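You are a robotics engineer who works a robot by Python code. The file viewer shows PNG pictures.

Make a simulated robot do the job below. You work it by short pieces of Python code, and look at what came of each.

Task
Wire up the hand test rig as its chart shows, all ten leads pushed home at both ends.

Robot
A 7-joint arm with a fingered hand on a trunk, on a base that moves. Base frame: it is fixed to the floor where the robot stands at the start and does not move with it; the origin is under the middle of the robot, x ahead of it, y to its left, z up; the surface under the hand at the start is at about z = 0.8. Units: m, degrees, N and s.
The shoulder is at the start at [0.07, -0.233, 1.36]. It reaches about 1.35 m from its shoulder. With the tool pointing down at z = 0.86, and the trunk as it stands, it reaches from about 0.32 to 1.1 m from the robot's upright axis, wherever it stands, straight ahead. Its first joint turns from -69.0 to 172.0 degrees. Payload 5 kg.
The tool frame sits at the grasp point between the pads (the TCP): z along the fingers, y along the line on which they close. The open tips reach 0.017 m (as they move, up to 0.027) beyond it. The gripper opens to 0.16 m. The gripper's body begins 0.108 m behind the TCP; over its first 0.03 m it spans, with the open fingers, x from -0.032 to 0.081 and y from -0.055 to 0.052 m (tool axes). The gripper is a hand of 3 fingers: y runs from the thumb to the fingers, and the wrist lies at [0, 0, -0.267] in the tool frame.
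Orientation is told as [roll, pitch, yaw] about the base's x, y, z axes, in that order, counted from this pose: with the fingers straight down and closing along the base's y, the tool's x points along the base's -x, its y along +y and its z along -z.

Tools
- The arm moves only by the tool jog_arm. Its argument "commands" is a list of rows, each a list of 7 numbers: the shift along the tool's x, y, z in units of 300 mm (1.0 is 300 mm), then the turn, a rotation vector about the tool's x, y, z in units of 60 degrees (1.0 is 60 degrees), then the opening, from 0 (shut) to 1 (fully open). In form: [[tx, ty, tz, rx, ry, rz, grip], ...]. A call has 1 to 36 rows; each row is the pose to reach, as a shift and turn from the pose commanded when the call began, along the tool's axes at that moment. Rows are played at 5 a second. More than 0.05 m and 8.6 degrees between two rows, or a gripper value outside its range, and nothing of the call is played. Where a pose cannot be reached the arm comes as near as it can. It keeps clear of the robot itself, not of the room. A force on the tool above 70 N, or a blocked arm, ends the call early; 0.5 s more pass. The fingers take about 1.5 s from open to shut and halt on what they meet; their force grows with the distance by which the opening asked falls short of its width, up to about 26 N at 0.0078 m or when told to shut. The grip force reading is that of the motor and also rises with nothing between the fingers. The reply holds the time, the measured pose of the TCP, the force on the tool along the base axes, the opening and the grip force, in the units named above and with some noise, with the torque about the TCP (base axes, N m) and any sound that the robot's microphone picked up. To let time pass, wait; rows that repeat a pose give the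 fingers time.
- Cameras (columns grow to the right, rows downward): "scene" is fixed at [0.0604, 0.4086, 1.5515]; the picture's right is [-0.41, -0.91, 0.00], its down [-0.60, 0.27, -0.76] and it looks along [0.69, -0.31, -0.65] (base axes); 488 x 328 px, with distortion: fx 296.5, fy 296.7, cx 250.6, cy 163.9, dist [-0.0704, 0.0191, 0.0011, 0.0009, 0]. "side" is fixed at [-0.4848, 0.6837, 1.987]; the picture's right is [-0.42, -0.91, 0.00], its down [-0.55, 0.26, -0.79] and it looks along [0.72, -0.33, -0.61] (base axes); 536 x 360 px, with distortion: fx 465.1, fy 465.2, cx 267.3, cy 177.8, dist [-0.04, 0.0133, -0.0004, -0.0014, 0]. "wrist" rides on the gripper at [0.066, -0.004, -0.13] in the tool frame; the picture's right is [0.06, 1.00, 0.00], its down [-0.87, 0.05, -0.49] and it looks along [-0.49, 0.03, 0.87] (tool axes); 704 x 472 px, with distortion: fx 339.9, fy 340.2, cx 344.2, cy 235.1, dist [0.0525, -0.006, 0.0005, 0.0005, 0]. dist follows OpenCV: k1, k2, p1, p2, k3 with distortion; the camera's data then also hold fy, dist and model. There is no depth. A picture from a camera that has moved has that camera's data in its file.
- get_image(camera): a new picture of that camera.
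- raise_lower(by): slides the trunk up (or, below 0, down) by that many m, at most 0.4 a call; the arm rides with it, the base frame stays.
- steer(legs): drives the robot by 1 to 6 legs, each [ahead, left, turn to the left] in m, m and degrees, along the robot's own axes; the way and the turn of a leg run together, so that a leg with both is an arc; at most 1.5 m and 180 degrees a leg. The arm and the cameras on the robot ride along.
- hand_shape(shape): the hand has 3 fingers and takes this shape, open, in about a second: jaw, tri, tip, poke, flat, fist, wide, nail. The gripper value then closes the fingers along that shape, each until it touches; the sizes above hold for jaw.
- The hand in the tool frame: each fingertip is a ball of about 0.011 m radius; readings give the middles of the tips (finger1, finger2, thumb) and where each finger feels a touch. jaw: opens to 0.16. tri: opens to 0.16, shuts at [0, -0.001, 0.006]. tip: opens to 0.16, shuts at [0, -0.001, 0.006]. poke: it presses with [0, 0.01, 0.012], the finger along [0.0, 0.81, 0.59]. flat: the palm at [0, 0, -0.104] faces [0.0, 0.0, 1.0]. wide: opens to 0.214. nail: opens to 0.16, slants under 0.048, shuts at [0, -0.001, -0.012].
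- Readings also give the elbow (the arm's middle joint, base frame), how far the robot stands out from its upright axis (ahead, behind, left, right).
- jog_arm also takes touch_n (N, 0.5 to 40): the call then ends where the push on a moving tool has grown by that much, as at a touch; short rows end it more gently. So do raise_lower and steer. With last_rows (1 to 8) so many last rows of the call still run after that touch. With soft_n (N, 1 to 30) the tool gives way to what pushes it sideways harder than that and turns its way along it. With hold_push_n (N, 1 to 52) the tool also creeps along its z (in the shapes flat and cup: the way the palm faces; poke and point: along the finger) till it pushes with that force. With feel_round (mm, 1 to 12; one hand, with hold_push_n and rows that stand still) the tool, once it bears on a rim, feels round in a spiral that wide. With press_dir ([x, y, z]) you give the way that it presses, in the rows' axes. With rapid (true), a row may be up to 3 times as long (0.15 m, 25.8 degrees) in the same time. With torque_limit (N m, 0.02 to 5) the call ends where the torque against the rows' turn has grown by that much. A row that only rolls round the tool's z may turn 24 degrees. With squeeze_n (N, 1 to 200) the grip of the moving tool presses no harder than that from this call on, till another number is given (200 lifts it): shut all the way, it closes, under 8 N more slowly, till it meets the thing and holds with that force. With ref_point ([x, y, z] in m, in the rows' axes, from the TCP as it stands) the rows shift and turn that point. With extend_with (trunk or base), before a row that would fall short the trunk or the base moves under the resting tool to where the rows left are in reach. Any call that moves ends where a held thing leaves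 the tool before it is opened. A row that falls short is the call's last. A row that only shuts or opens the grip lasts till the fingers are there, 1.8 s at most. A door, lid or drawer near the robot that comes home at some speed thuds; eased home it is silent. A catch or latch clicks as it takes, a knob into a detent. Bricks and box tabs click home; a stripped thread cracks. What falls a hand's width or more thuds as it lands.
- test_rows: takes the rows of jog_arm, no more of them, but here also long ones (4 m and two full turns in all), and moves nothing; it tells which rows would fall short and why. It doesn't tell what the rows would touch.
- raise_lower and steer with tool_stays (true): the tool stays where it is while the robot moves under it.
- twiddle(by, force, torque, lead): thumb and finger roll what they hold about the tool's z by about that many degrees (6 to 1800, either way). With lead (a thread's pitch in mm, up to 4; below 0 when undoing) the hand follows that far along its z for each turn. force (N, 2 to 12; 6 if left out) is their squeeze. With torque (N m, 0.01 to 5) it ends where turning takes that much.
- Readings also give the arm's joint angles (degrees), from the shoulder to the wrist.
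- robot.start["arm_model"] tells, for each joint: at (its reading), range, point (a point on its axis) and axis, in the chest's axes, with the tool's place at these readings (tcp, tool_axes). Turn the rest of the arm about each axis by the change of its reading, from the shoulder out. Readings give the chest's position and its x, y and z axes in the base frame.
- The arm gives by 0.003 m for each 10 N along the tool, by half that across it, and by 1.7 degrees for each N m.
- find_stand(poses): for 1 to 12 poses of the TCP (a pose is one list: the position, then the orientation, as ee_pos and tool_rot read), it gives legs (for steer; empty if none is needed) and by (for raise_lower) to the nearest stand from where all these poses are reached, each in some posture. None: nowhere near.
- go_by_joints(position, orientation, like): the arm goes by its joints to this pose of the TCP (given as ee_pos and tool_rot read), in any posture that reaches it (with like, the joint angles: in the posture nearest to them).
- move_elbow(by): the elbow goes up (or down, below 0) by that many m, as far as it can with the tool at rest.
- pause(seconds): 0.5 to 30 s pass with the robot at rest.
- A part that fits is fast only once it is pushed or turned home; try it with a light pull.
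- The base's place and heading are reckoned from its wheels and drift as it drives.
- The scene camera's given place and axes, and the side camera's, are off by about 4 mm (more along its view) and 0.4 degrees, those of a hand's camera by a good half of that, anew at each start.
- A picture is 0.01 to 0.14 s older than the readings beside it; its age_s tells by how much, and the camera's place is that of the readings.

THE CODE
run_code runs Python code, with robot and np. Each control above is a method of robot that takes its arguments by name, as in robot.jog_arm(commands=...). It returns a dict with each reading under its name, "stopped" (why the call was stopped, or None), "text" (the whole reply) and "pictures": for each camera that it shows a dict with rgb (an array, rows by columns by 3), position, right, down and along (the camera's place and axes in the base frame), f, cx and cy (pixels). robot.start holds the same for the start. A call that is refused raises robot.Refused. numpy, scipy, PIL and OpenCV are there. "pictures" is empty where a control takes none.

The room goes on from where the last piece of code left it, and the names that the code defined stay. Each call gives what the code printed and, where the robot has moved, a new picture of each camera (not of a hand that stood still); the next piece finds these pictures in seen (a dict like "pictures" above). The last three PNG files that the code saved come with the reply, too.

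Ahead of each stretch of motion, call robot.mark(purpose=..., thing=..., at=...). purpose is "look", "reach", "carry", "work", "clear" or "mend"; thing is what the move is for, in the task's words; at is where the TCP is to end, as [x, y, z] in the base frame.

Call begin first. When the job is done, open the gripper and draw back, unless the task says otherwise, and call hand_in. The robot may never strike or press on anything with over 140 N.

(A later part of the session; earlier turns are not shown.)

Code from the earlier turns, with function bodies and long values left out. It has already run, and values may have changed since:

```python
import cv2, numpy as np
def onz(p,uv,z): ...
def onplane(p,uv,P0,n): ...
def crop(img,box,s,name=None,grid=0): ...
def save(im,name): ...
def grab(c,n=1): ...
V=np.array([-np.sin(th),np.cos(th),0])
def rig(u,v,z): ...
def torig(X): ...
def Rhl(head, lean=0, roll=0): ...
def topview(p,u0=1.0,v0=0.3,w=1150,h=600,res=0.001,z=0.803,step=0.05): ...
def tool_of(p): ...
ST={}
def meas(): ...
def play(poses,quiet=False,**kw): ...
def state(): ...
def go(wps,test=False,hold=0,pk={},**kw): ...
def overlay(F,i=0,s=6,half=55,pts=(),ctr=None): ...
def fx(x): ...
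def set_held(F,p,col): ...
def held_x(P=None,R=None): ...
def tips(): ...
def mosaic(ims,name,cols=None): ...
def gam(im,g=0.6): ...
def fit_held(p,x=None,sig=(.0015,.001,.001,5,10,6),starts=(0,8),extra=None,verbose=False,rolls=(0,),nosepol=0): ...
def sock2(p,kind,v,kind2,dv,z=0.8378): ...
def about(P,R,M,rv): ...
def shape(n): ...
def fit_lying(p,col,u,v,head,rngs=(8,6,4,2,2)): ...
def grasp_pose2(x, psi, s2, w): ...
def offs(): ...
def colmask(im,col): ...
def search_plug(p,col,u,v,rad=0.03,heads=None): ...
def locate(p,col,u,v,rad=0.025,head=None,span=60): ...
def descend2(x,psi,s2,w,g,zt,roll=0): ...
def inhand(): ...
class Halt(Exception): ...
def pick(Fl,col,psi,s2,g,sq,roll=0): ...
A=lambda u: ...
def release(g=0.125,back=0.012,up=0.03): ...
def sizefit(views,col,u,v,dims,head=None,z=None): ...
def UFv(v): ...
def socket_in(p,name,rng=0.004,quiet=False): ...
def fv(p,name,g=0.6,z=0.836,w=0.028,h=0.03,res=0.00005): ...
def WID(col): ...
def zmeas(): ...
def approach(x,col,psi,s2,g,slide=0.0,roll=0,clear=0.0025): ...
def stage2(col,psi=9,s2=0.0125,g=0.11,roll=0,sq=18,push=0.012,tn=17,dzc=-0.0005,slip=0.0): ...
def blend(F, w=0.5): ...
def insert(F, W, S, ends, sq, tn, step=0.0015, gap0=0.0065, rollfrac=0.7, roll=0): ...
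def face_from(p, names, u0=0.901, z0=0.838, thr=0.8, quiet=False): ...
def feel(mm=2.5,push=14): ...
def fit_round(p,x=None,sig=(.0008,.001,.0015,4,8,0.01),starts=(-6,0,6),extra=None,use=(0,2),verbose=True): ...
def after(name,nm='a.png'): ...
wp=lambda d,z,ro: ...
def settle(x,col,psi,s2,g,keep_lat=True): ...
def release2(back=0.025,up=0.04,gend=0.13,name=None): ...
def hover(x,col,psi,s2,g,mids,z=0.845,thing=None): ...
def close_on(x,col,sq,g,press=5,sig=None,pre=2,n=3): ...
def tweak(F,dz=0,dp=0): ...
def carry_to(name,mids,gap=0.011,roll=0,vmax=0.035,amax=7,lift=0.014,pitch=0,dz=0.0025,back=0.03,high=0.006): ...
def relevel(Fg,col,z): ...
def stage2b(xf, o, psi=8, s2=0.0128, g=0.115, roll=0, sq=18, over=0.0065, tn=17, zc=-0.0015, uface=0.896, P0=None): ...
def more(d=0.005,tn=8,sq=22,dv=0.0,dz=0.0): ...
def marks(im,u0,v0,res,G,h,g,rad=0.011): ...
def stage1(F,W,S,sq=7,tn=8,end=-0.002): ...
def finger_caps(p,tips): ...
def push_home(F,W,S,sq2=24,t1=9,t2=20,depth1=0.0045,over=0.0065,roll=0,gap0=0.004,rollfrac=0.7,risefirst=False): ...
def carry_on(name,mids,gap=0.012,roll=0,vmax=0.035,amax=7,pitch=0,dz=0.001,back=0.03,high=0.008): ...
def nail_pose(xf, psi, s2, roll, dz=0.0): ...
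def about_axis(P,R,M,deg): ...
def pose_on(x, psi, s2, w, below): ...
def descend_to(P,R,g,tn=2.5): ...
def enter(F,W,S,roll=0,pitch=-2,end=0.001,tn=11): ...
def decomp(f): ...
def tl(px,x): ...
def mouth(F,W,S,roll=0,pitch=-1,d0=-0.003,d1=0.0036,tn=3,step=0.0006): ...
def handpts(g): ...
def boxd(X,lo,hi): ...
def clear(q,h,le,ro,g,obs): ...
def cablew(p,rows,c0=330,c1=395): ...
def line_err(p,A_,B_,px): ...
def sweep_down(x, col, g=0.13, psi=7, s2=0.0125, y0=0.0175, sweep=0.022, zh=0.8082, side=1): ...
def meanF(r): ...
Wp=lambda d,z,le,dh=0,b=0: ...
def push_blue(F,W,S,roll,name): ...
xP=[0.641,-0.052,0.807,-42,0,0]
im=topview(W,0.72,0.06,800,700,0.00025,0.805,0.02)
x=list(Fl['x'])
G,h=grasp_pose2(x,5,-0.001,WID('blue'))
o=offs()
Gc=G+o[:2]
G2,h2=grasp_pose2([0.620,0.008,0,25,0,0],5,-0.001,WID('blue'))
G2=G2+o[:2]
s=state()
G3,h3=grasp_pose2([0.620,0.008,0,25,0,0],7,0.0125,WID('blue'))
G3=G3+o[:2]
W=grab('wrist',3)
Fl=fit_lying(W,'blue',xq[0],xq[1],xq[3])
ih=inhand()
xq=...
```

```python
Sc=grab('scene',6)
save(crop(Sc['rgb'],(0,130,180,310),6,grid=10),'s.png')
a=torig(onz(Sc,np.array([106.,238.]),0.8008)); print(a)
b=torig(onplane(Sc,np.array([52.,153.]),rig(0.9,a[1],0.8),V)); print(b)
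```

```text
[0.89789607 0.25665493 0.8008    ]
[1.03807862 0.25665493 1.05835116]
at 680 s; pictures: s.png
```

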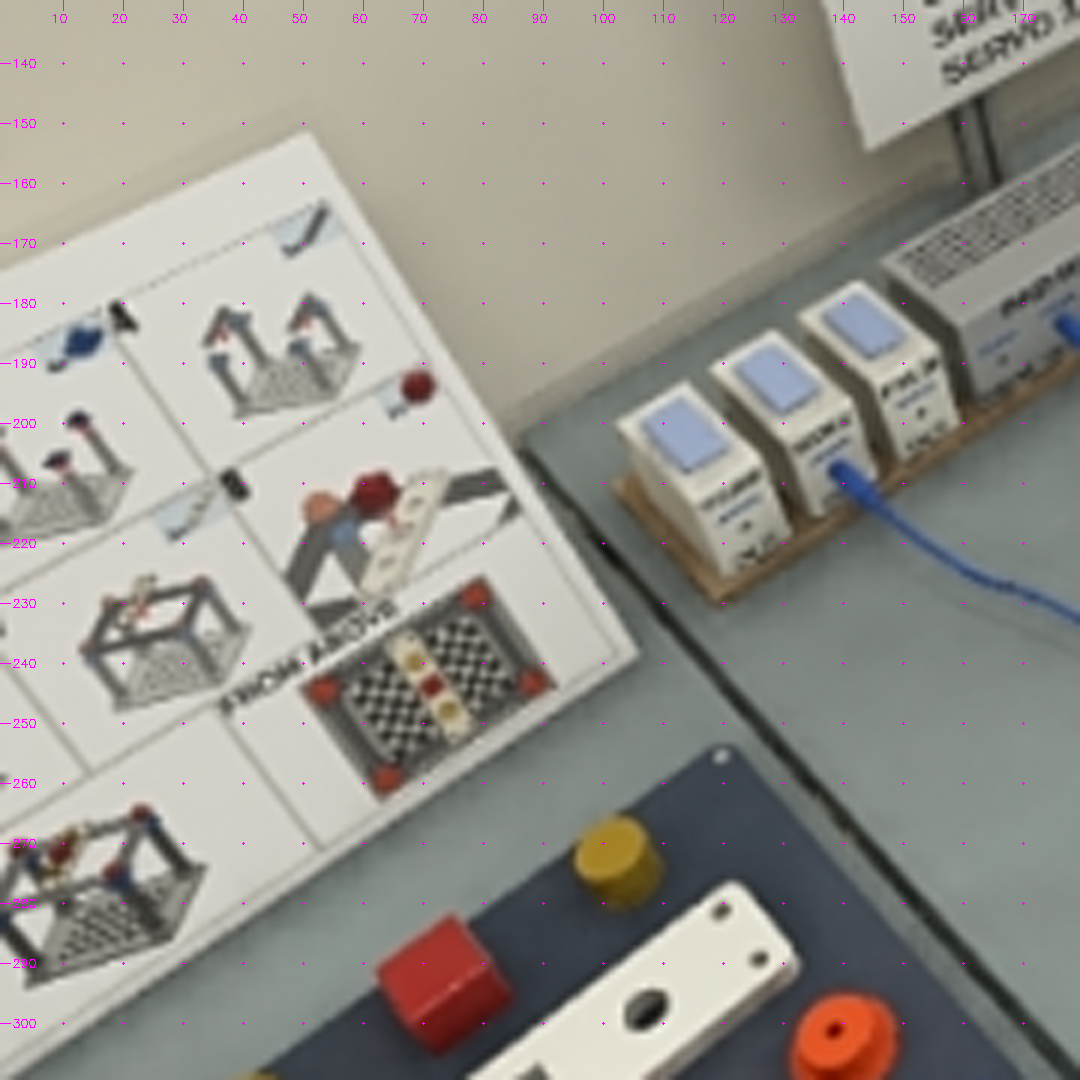

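```python
r=carry_to('thumbpad',[[0.625,0.05,0.85,32,0,0,0],[0.69,0.15,0.872,18,0,-2,0],[0.78,0.185,0.862,8,0,-3,0]],gap=0.008,roll=-3,dz=0.0015,pitch=-2.5,high=0.010,back=0.035,vmax=0.028)
W=grab('wrist',5)
print('rigid',fx(held_x(*tool_of(W))))
F=fit_round(W,use=(0,1,2))
S,c=socket_in(W,'thumbpad')
print(tips())
mosaic([gam(overlay(F),0.7),fv(W,'thumbpad',w=0.04,h=0.033,z=0.84)],'o.png',2)
```

```text
cam [0.8472 0.19   0.8357] ee [0.8471 0.1909 0.8353] cmd [0.8471 0.1886 0.8352] hlr [5.6, -0.2, -2.7] | 
   t=683.8 F(rig)=[ 0.3 -0.3  0.4] gap=0.0028 grip=24.3 > touch: [[0.0131, 0.0026, -0.0058], [-0.0151, 0.0036, -0.0097], [-0.0002, -0.0049, -0.0087]]
rigid [0.8731, 0.1904, 0.8441, 0.3, -2.3, -2.7]
    [0.8729, 0.1901, 0.8447, 0.8, 1.1, -2.7] 0.7 77
    [0.8728, 0.1901, 0.8449, 0.6, 1.8, -2.7] 0.69 78
    [0.8726, 0.1901, 0.8456, 0.4, 5.1, -2.7] 0.71 81
fit [0.8726, 0.1901, 0.8456, 0.4, 5.1, -2.7] score 0.71 n 81 W 11.2 tip [0.8864 0.1902 0.8468]
socket thumbpad [0.8944 0.1891 0.8412] in plane [0.8948 0.1891 0.8408] match 0.94
[[0.0151, 0.0094, -0.0117], [-0.0157, 0.0112, -0.013], [-0.0008, -0.0125, -0.0134]]
at 684 s; pictures: scene, wrist, side, o.png
```

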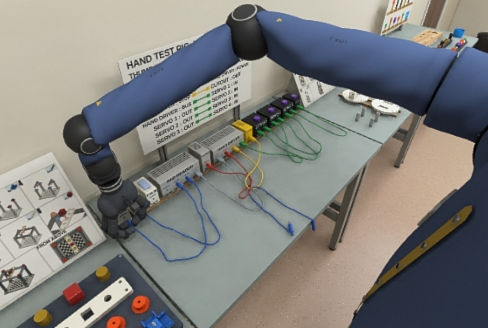

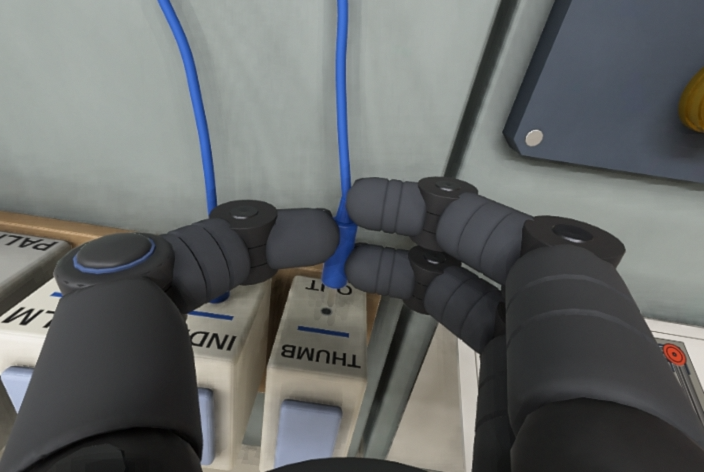

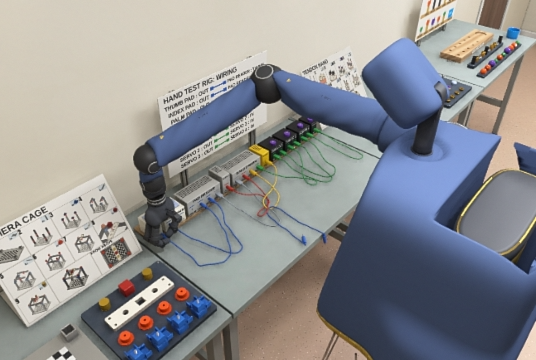

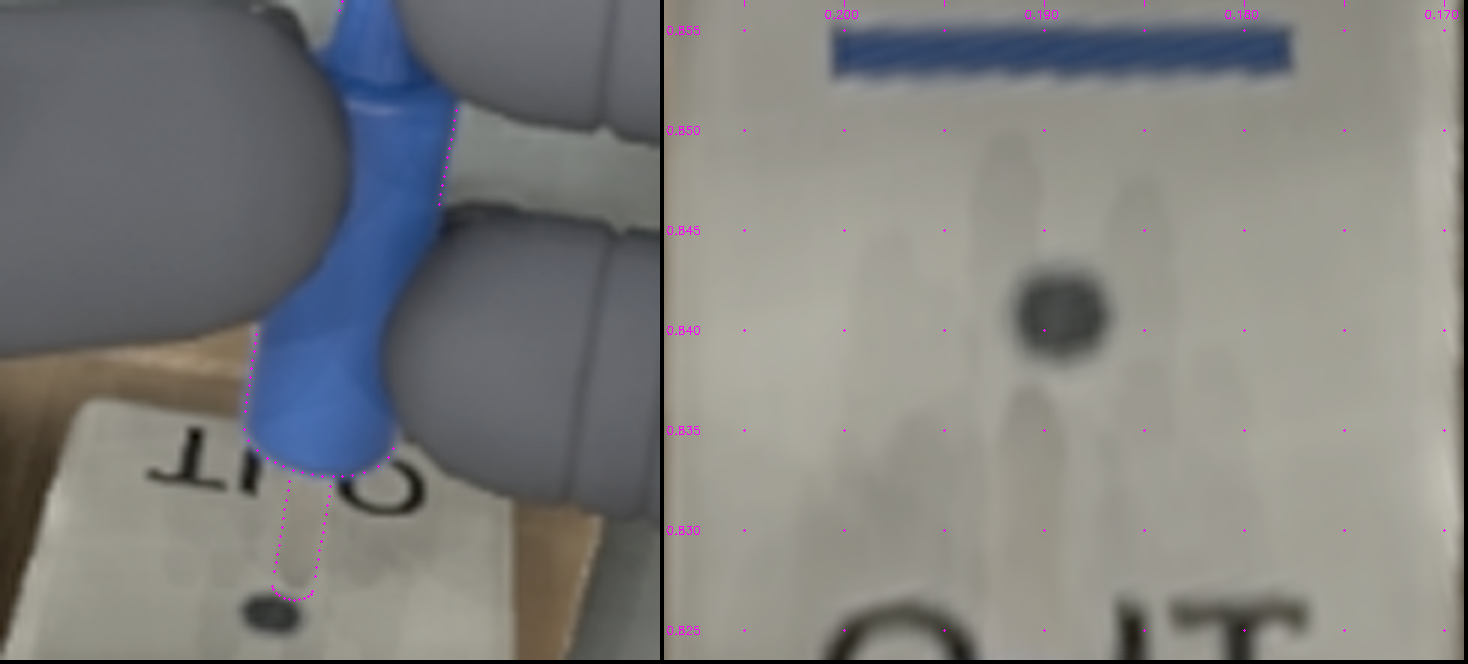

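```python
import inspect
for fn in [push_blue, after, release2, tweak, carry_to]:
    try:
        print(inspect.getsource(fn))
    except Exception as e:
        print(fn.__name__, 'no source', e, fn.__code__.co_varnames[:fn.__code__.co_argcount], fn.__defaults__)
print(F)
print(state())
```

```text
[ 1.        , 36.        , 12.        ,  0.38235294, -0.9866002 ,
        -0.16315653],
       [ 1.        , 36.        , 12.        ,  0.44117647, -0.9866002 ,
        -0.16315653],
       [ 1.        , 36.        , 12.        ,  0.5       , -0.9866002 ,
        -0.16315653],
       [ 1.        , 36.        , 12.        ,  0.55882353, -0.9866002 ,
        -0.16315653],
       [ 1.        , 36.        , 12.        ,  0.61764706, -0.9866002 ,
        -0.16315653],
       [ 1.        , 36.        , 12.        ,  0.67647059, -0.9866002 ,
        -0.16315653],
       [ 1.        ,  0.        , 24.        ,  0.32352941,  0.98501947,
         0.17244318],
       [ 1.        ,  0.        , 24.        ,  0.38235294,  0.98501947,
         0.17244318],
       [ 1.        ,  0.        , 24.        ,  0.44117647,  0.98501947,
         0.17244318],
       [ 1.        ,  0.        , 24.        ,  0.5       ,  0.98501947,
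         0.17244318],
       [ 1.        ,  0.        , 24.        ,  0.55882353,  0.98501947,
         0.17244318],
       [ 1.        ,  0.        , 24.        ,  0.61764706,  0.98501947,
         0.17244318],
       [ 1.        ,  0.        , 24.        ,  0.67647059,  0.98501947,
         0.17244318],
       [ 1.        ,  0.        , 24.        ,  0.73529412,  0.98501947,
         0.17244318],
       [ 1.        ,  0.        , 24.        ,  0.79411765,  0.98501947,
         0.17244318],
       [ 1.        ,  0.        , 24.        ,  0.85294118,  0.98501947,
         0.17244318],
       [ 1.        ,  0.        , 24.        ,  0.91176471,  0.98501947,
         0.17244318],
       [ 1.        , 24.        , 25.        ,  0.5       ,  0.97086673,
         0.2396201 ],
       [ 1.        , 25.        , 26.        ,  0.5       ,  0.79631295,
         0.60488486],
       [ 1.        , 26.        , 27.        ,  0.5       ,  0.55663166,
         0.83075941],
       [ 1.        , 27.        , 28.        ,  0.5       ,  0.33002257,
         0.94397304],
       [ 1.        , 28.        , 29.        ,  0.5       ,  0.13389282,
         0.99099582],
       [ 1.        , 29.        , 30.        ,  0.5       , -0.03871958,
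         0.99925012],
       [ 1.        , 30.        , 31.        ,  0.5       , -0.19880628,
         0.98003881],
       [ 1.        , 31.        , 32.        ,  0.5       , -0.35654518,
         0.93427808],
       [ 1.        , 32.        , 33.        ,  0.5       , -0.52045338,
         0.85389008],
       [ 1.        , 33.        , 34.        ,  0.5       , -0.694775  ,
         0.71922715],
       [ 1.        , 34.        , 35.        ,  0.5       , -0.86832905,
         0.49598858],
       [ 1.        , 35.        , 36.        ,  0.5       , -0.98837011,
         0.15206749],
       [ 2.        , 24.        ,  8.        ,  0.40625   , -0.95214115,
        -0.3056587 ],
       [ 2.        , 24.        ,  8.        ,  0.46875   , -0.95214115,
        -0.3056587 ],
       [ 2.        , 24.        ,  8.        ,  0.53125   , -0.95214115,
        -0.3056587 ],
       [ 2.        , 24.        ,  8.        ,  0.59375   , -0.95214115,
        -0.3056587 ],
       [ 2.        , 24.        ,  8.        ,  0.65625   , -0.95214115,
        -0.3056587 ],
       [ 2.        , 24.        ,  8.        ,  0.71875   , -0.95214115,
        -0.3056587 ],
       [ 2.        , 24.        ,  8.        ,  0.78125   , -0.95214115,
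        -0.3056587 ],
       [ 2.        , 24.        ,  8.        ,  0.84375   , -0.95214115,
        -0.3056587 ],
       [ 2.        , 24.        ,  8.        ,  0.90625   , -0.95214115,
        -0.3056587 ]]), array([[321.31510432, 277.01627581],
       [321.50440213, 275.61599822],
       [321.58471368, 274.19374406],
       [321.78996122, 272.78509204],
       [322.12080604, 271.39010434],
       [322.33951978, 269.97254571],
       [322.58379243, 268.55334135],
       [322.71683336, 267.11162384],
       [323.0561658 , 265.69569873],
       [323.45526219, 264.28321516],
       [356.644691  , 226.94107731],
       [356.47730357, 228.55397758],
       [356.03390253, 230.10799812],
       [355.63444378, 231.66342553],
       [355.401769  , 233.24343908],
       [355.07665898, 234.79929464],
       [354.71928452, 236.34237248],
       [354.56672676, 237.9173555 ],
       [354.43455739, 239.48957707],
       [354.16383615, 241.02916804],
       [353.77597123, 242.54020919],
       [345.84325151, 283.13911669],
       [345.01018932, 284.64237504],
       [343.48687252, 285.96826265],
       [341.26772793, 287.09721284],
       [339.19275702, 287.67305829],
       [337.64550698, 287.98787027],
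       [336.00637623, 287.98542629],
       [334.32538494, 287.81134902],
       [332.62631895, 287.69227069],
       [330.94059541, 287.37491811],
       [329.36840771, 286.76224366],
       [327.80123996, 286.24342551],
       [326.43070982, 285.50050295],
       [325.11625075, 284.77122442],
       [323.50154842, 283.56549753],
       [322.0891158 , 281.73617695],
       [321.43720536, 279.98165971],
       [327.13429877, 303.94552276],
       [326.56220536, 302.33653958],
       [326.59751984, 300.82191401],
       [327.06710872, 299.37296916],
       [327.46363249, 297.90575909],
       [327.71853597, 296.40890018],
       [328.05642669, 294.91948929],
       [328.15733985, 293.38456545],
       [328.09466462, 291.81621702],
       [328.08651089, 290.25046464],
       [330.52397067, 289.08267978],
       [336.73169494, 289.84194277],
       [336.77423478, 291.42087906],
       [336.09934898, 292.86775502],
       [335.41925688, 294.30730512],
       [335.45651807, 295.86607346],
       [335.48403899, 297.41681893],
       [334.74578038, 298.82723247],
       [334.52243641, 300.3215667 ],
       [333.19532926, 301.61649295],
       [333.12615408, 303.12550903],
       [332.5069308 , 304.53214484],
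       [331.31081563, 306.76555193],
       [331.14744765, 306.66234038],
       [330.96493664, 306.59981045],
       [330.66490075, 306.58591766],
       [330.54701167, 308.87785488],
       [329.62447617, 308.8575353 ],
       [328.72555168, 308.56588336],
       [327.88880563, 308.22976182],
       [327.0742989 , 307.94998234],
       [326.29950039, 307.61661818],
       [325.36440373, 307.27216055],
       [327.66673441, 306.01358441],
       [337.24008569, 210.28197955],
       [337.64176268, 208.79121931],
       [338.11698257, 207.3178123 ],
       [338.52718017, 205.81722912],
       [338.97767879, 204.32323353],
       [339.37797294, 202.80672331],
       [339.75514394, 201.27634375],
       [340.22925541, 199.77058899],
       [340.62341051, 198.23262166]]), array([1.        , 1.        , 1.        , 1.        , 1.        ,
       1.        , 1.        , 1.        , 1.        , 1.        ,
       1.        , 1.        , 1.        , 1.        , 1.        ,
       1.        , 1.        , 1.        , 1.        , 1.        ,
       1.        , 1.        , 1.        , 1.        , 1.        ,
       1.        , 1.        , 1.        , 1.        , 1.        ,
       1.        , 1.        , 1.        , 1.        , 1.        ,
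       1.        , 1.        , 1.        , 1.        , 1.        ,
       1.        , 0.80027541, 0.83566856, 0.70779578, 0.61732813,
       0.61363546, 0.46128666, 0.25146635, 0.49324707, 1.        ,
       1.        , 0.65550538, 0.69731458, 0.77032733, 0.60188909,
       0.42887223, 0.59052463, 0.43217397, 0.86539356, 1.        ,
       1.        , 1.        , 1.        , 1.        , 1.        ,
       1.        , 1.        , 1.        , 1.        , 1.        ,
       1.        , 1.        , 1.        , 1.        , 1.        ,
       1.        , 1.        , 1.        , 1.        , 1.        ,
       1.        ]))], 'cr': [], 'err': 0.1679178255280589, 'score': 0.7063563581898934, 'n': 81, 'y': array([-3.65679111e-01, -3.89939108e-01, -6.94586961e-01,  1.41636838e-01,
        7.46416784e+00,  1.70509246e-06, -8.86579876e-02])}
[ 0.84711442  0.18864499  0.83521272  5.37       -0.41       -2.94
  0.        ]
at 684 s; pictures: none, as the robot has not moved
```

```python
F=tweak(F,-0.0008,-3.6); S=np.array([0.8946,0.1891,0.8410])
r=push_blue(F,W,S,-3,'thumb pad')
Wx=after('thumbpad')
```

```text
cam [0.8638 0.1895 0.833 ] ee [0.8659 0.1886 0.832 ] cmd [0.8656 0.1878 0.8321] hlr [5.1, -1.7, -2.9] | 
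   t=687.5 F(rig)=[-4.3  0.  -0.7] gap=0.0021 grip=24.1 > mean force: [-4.31, -2.26, -0.09] > touch: [[0.0141, 0.003, -0.0056], [-0.013, 0.0042, -0.0082], [-0.0016, -0.0055, -0.0065]]
force [-4.9 -0.3 -0.1]
cam [0.8705 0.1891 0.8319] ee [0.8718 0.1902 0.8329] cmd [0.8756 0.1877 0.8321] hlr [5.2, -2.0, -2.8] | 
   t=689.9 F(rig)=[-15.5  -2.3   3. ] gap=0.002 grip=23.8 > touch: [[0.0121, 0.0028, -0.0048], [-0.0126, 0.0032, -0.0074], [-0.003, -0.0056, -0.0071]] > heard: snap
snap True
at 690 s; pictures: scene, wrist, side, a.png
```

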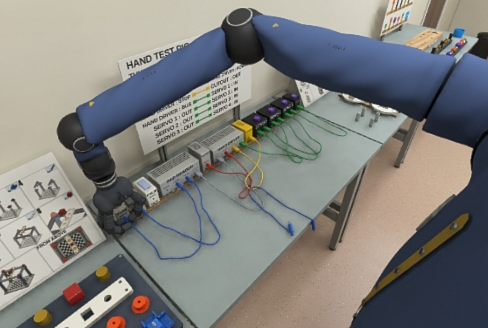

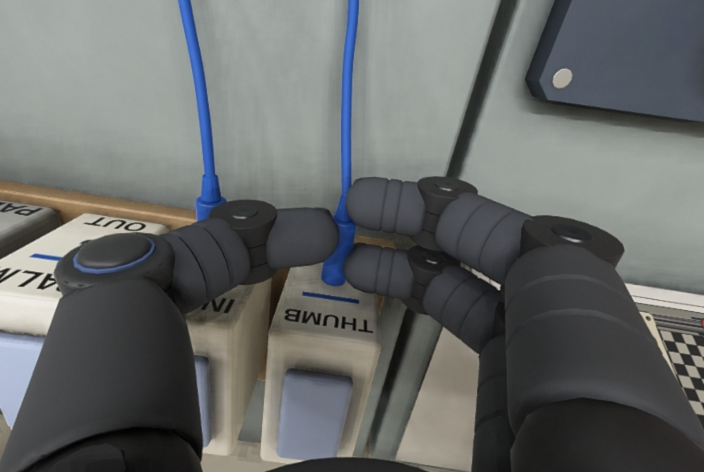

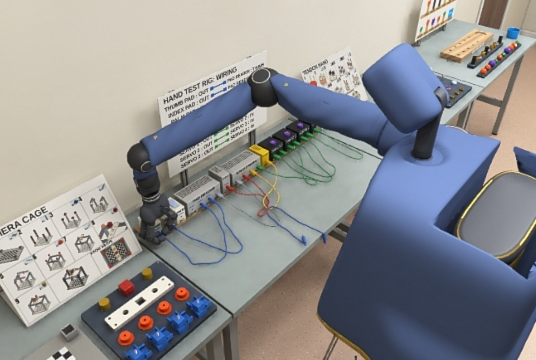

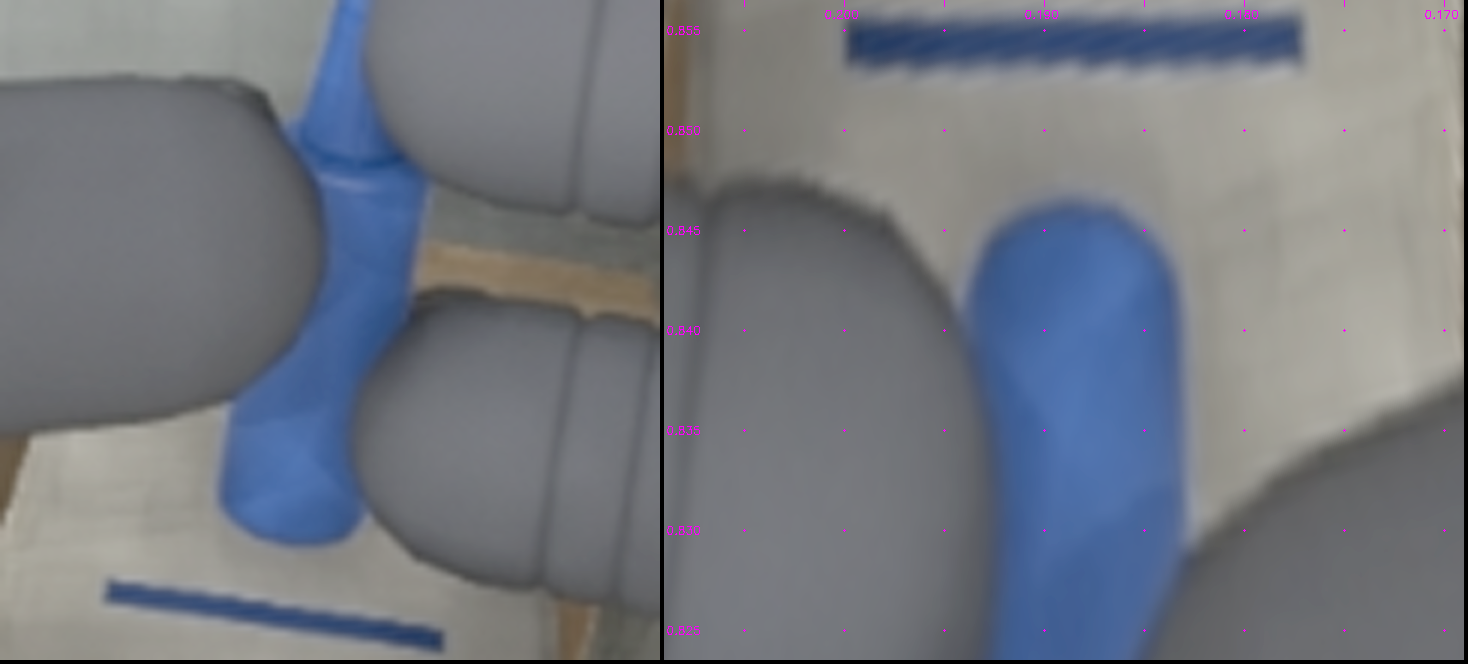

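```python
r=release2(name='blue lead plug in the thumb pad',gend=0.13)
Sc=grab('scene',8); Sd=grab('side',8)
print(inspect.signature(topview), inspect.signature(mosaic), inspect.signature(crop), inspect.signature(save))
t1=topview(Sc,0.93,0.25,1100,1040,0.0005,0.803,0.05)
t2=topview(Sd,0.93,0.25,1100,1040,0.0005,0.803,0.05)
save(t1,'a.png'); save(t2,'b.png')
save(crop(Sc['rgb'],(150,120,350,260),7),'c.png')
```

```text
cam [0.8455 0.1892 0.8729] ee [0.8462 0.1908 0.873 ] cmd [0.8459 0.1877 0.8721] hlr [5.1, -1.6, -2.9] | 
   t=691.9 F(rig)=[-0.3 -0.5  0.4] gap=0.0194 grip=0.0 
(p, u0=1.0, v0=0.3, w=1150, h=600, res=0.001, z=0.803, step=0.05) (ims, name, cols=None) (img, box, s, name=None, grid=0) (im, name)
at 692 s; pictures: scene, wrist, side, a.png, b.png, c.png
```

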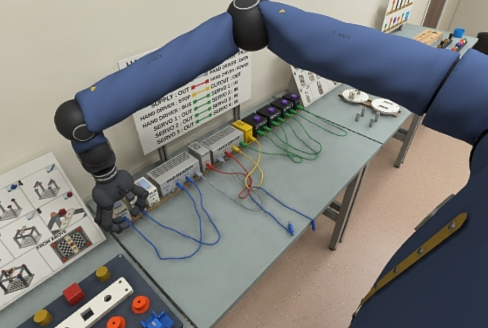

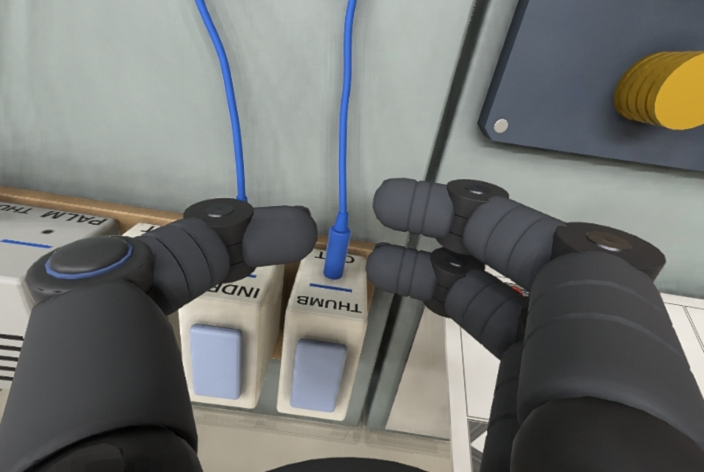

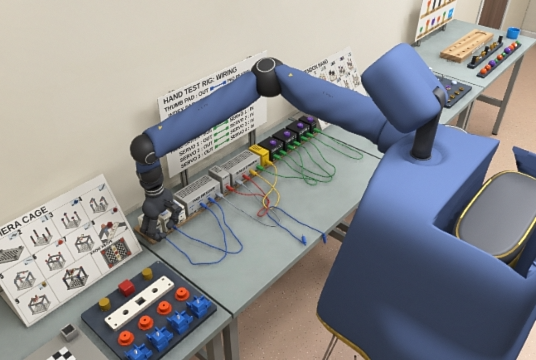

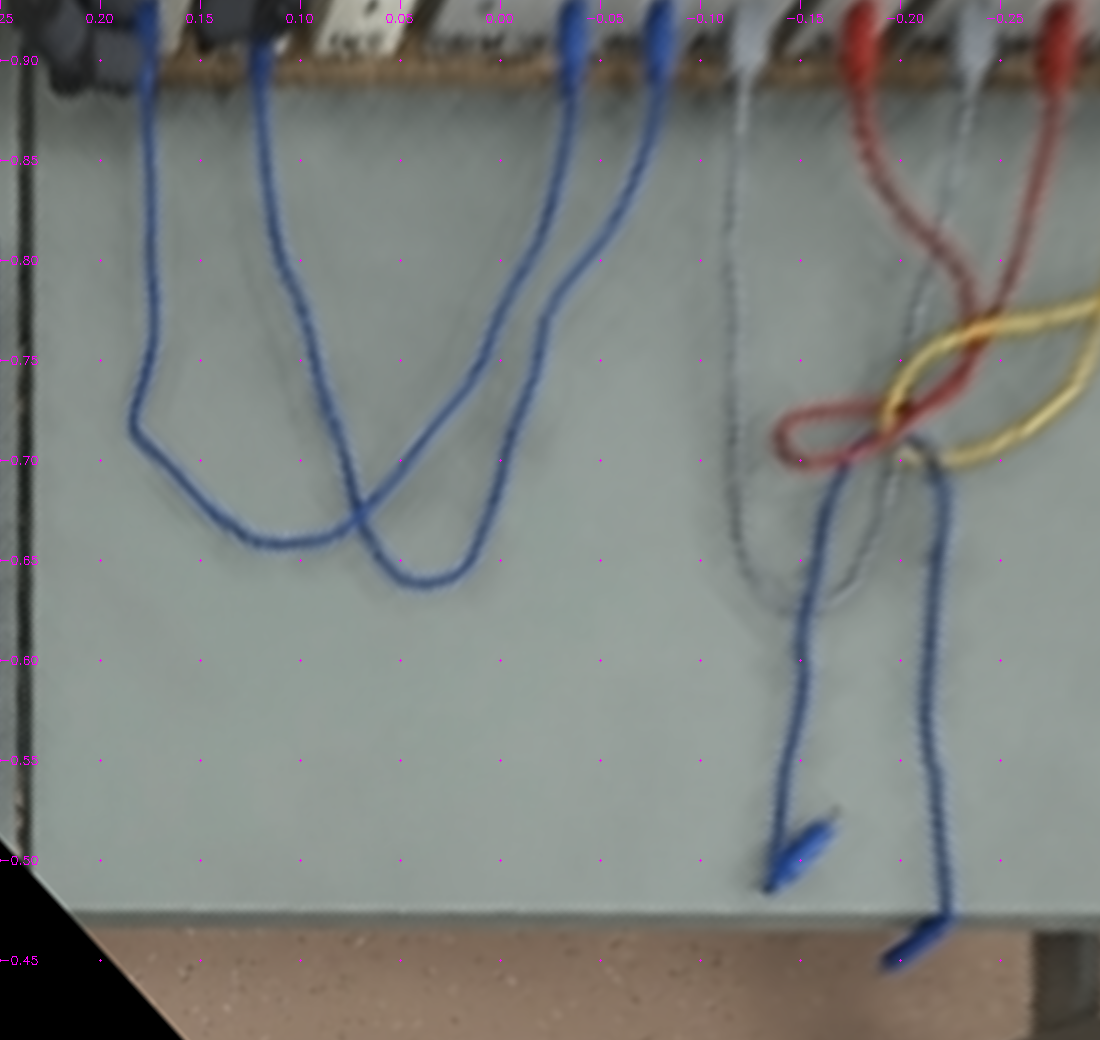

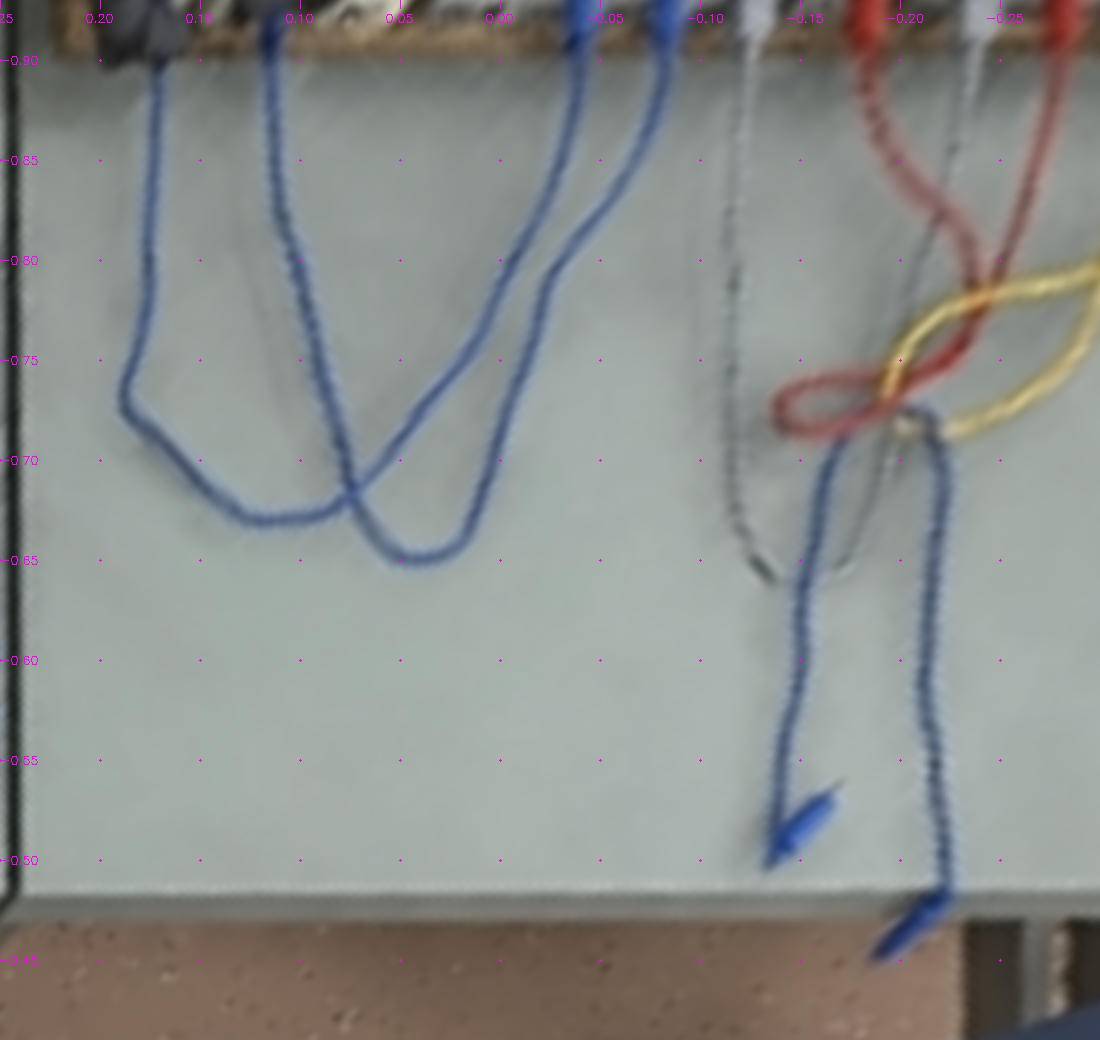

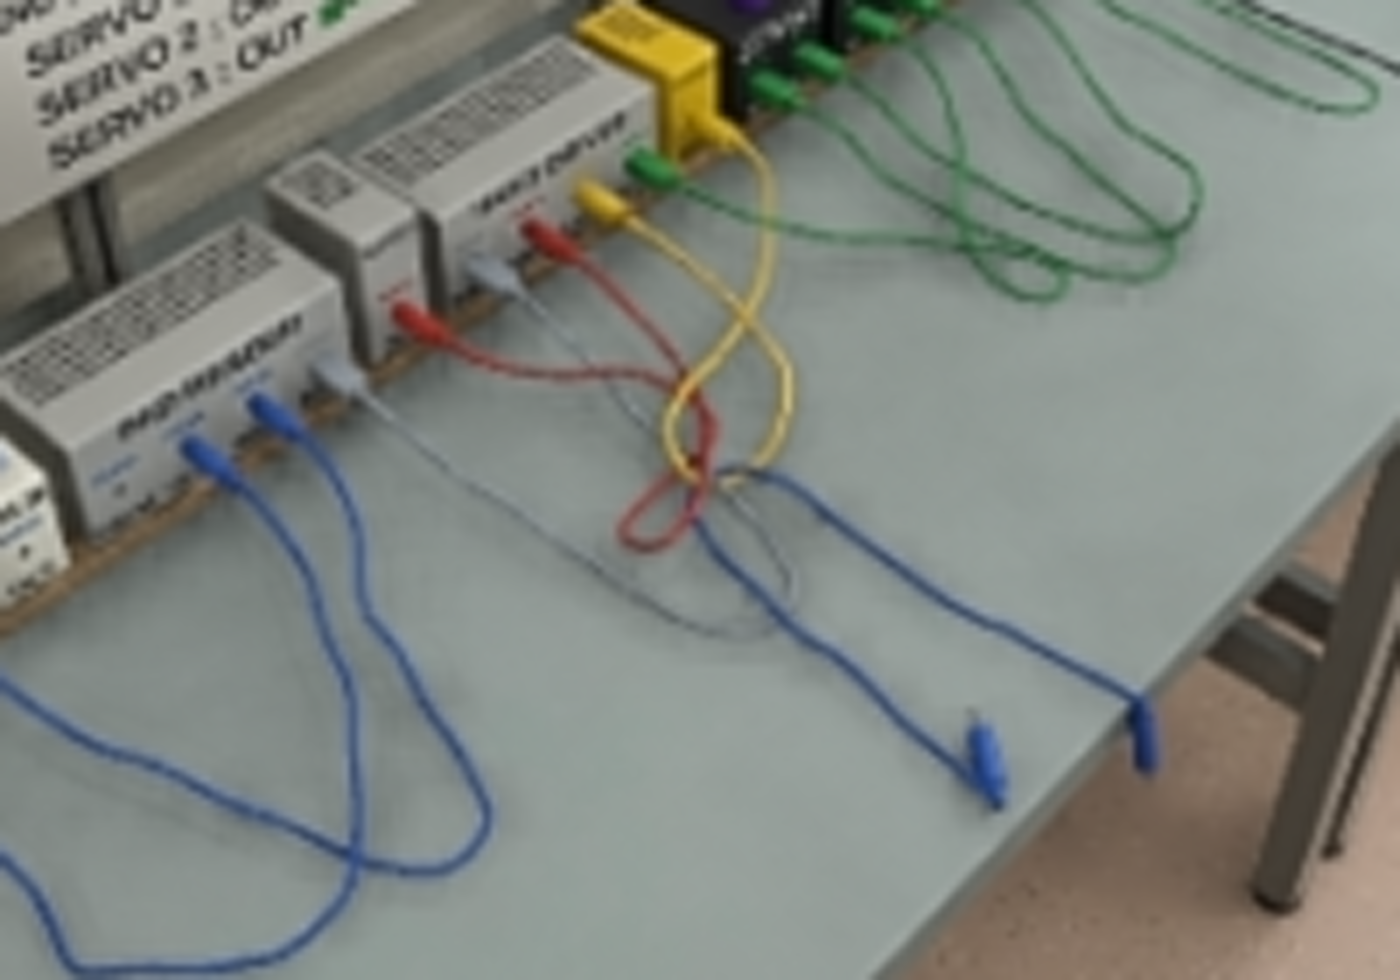

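```python
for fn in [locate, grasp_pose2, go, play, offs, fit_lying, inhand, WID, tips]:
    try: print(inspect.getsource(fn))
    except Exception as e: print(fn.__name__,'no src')
Fl=locate(Sc,'blue',0.508,-0.154,0.015,-45,30)
print(Fl['x'])
```

```text
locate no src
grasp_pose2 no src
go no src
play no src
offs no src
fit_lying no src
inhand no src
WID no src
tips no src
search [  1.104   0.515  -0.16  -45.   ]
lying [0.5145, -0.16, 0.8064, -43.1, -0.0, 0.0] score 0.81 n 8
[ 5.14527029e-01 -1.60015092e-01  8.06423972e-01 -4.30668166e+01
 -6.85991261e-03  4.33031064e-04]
at 692 s; pictures: none, as the robot has not moved
```

```python
x=Fl['x'].copy(); x[0]+=0.002; x[1]-=0.002
W=hover(x,'blue',5,0.002,0.13,[[0.79,0.15,0.895,-3,0,0,0.13],[0.60,-0.08,0.885,-30,0,0,0.13]],thing='last blue lead plug')
Fl=locate(W,'blue',x[0],x[1],0.012,-43,20)
save(topview(W,0.56,-0.10,1000,1000,0.0001,0.804,0.01),'a.png')
save(topview(W,0.80,-0.08,1000,1000,0.00025,0.804,0.025),'b.png')
```

```text
cam [ 0.5063 -0.1519  0.8417] ee [ 0.5063 -0.152   0.8406] cmd [ 0.5047 -0.1517  0.8443] hlr [-37.9, -0.2, 0.2] | 
   t=695.1 F(rig)=[-0.3  0.5 -0.1] gap=0.0194 grip=0.0 
search [  1.165   0.519  -0.162 -43.   ]
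lying [0.518, -0.1607, 0.8063, -41.4, -0.4, 0.0] score 0.66 n 139
at 695 s; pictures: scene, wrist, side, a.png, b.png
```

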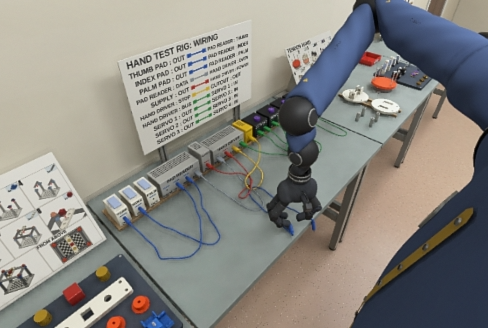

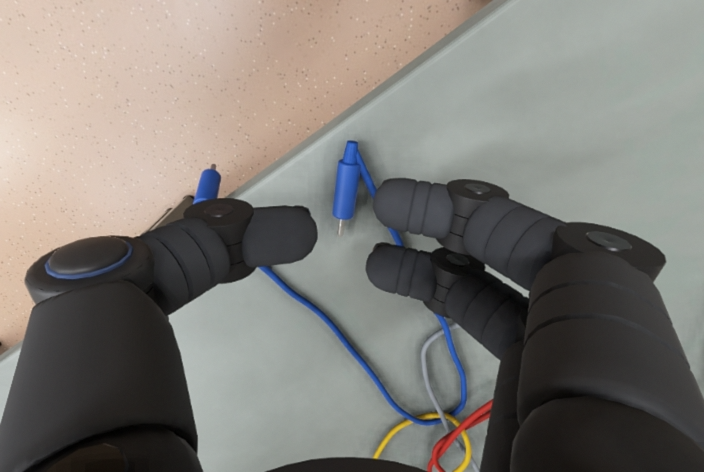

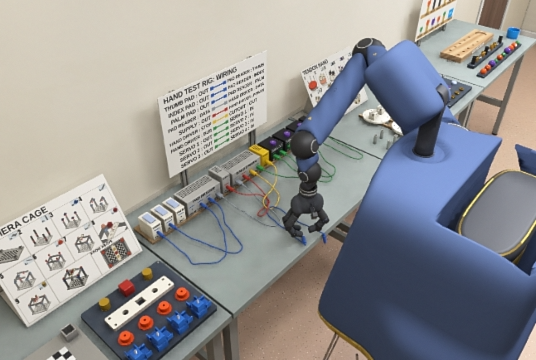

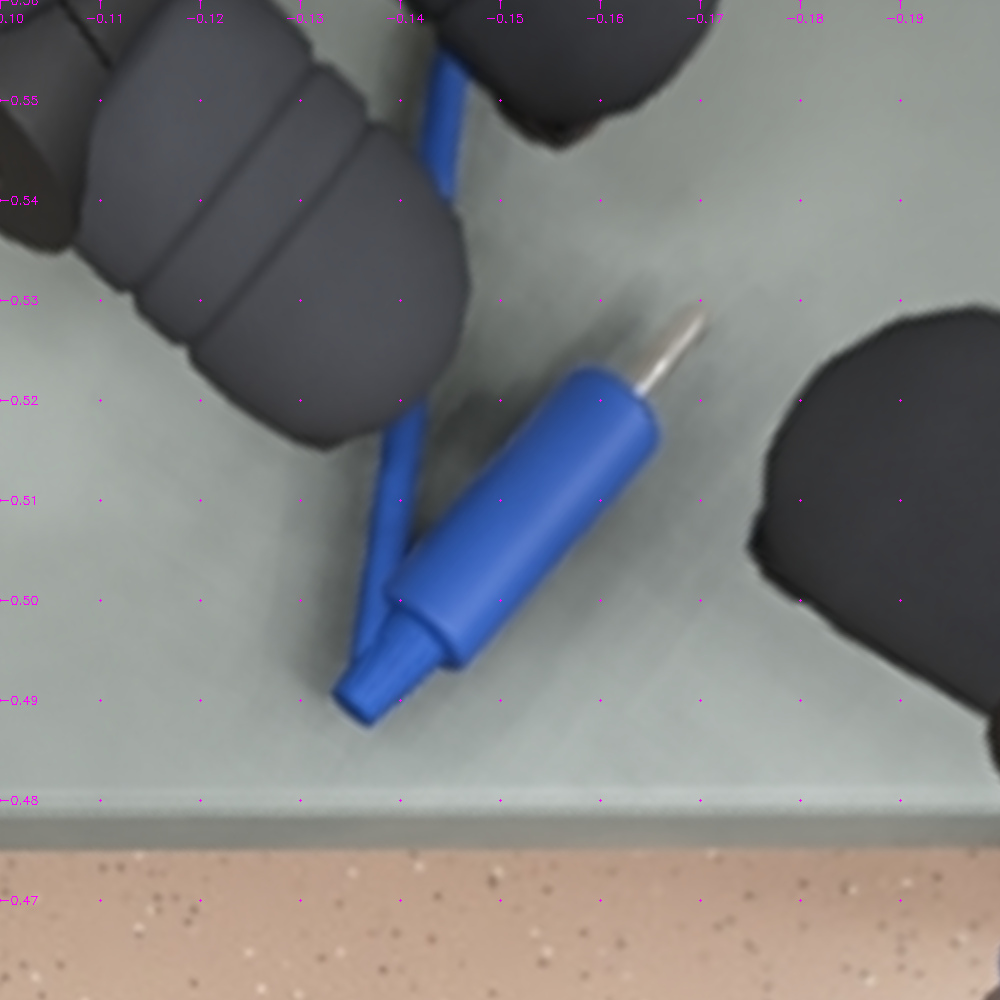

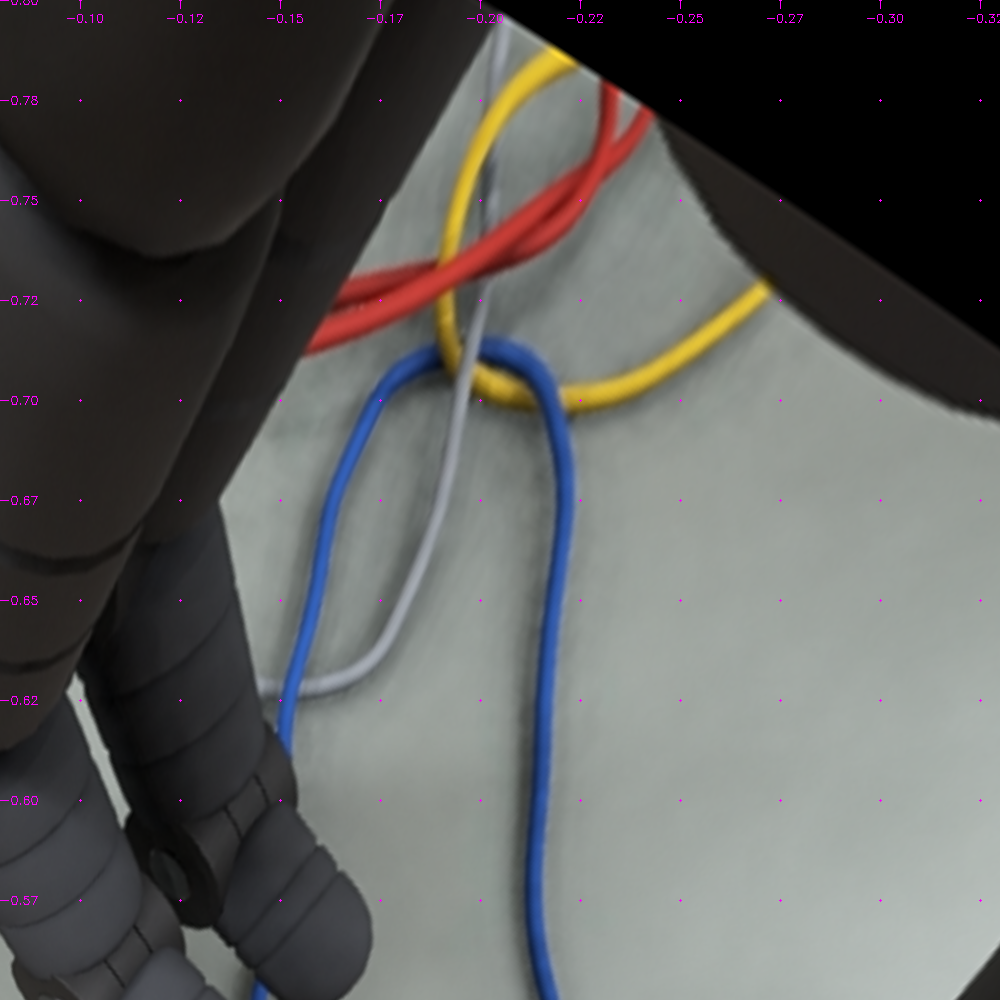

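```python
x=Fl['x'].copy(); g=0.115; psi=7; s2=0.0128
G,h=grasp_pose2(x,psi,s2,WID('blue')); s=state(); h+=360*np.round((s[3]-h)/360)
t=np.radians(x[3]); l=np.array([-np.sin(t),np.cos(t)]); f=np.array([np.cos(t),np.sin(t)])
o=offs(); print('offs',o); o[:2]=(torig(ST['P'])-torig(meas()[0]))[:2]; print(o)
yo=g*0.08+0.011; ps=np.radians(psi)
yF2=(G-x[:2])@l+0.015*np.sin(ps)+yo*np.cos(ps); print('yF2',yF2,'G',G,h)
B=G+o[:2]+(0.0180-yF2)*l
robot.mark(purpose='reach',thing='last blue lead plug',at=[float(a) for a in rig(B[0],B[1],0.804)])
r=go([[B[0],B[1],0.826+o[2],h,0,0,g],[B[0],B[1],0.8135+o[2],h,0,0,g]],pk=dict(vmax=0.010,ease=(0,1)))
W=grab('wrist',4)
Fl=fit_lying(W,'blue',x[0],x[1],x[3]); x2=Fl['x']
T=tips(); print(T)
save(gam(crop(W['rgb'],(270,150,430,310),6),0.7),'a.png')
```

```text
offs [-1.00678395e-03  3.27125443e-05  3.07233046e-03]
[-0.00162866  0.00021587  0.00307233]
yF2 0.02105748926000637 G [ 0.49793246 -0.14411026] -34.42514572403185
cam [ 0.4956 -0.1479  0.8141] ee [ 0.4968 -0.1468  0.8139] cmd [ 0.4943 -0.1462  0.8166] hlr [-34.3, 0.1, 0.1] | 
   t=696.2 F(rig)=[ 0.4 -1.1 -0.7] gap=0.0192 grip=0.0 
lying [0.5175, -0.1619, 0.8064, -41.2, -0.3, 0.1] score 0.71 n 143
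[[0.0156, 0.0199, -0.0113], [-0.0145, 0.0198, -0.0105], [-0.0003, -0.0219, -0.0132]]
at 696 s; pictures: scene, wrist, side, a.png
```

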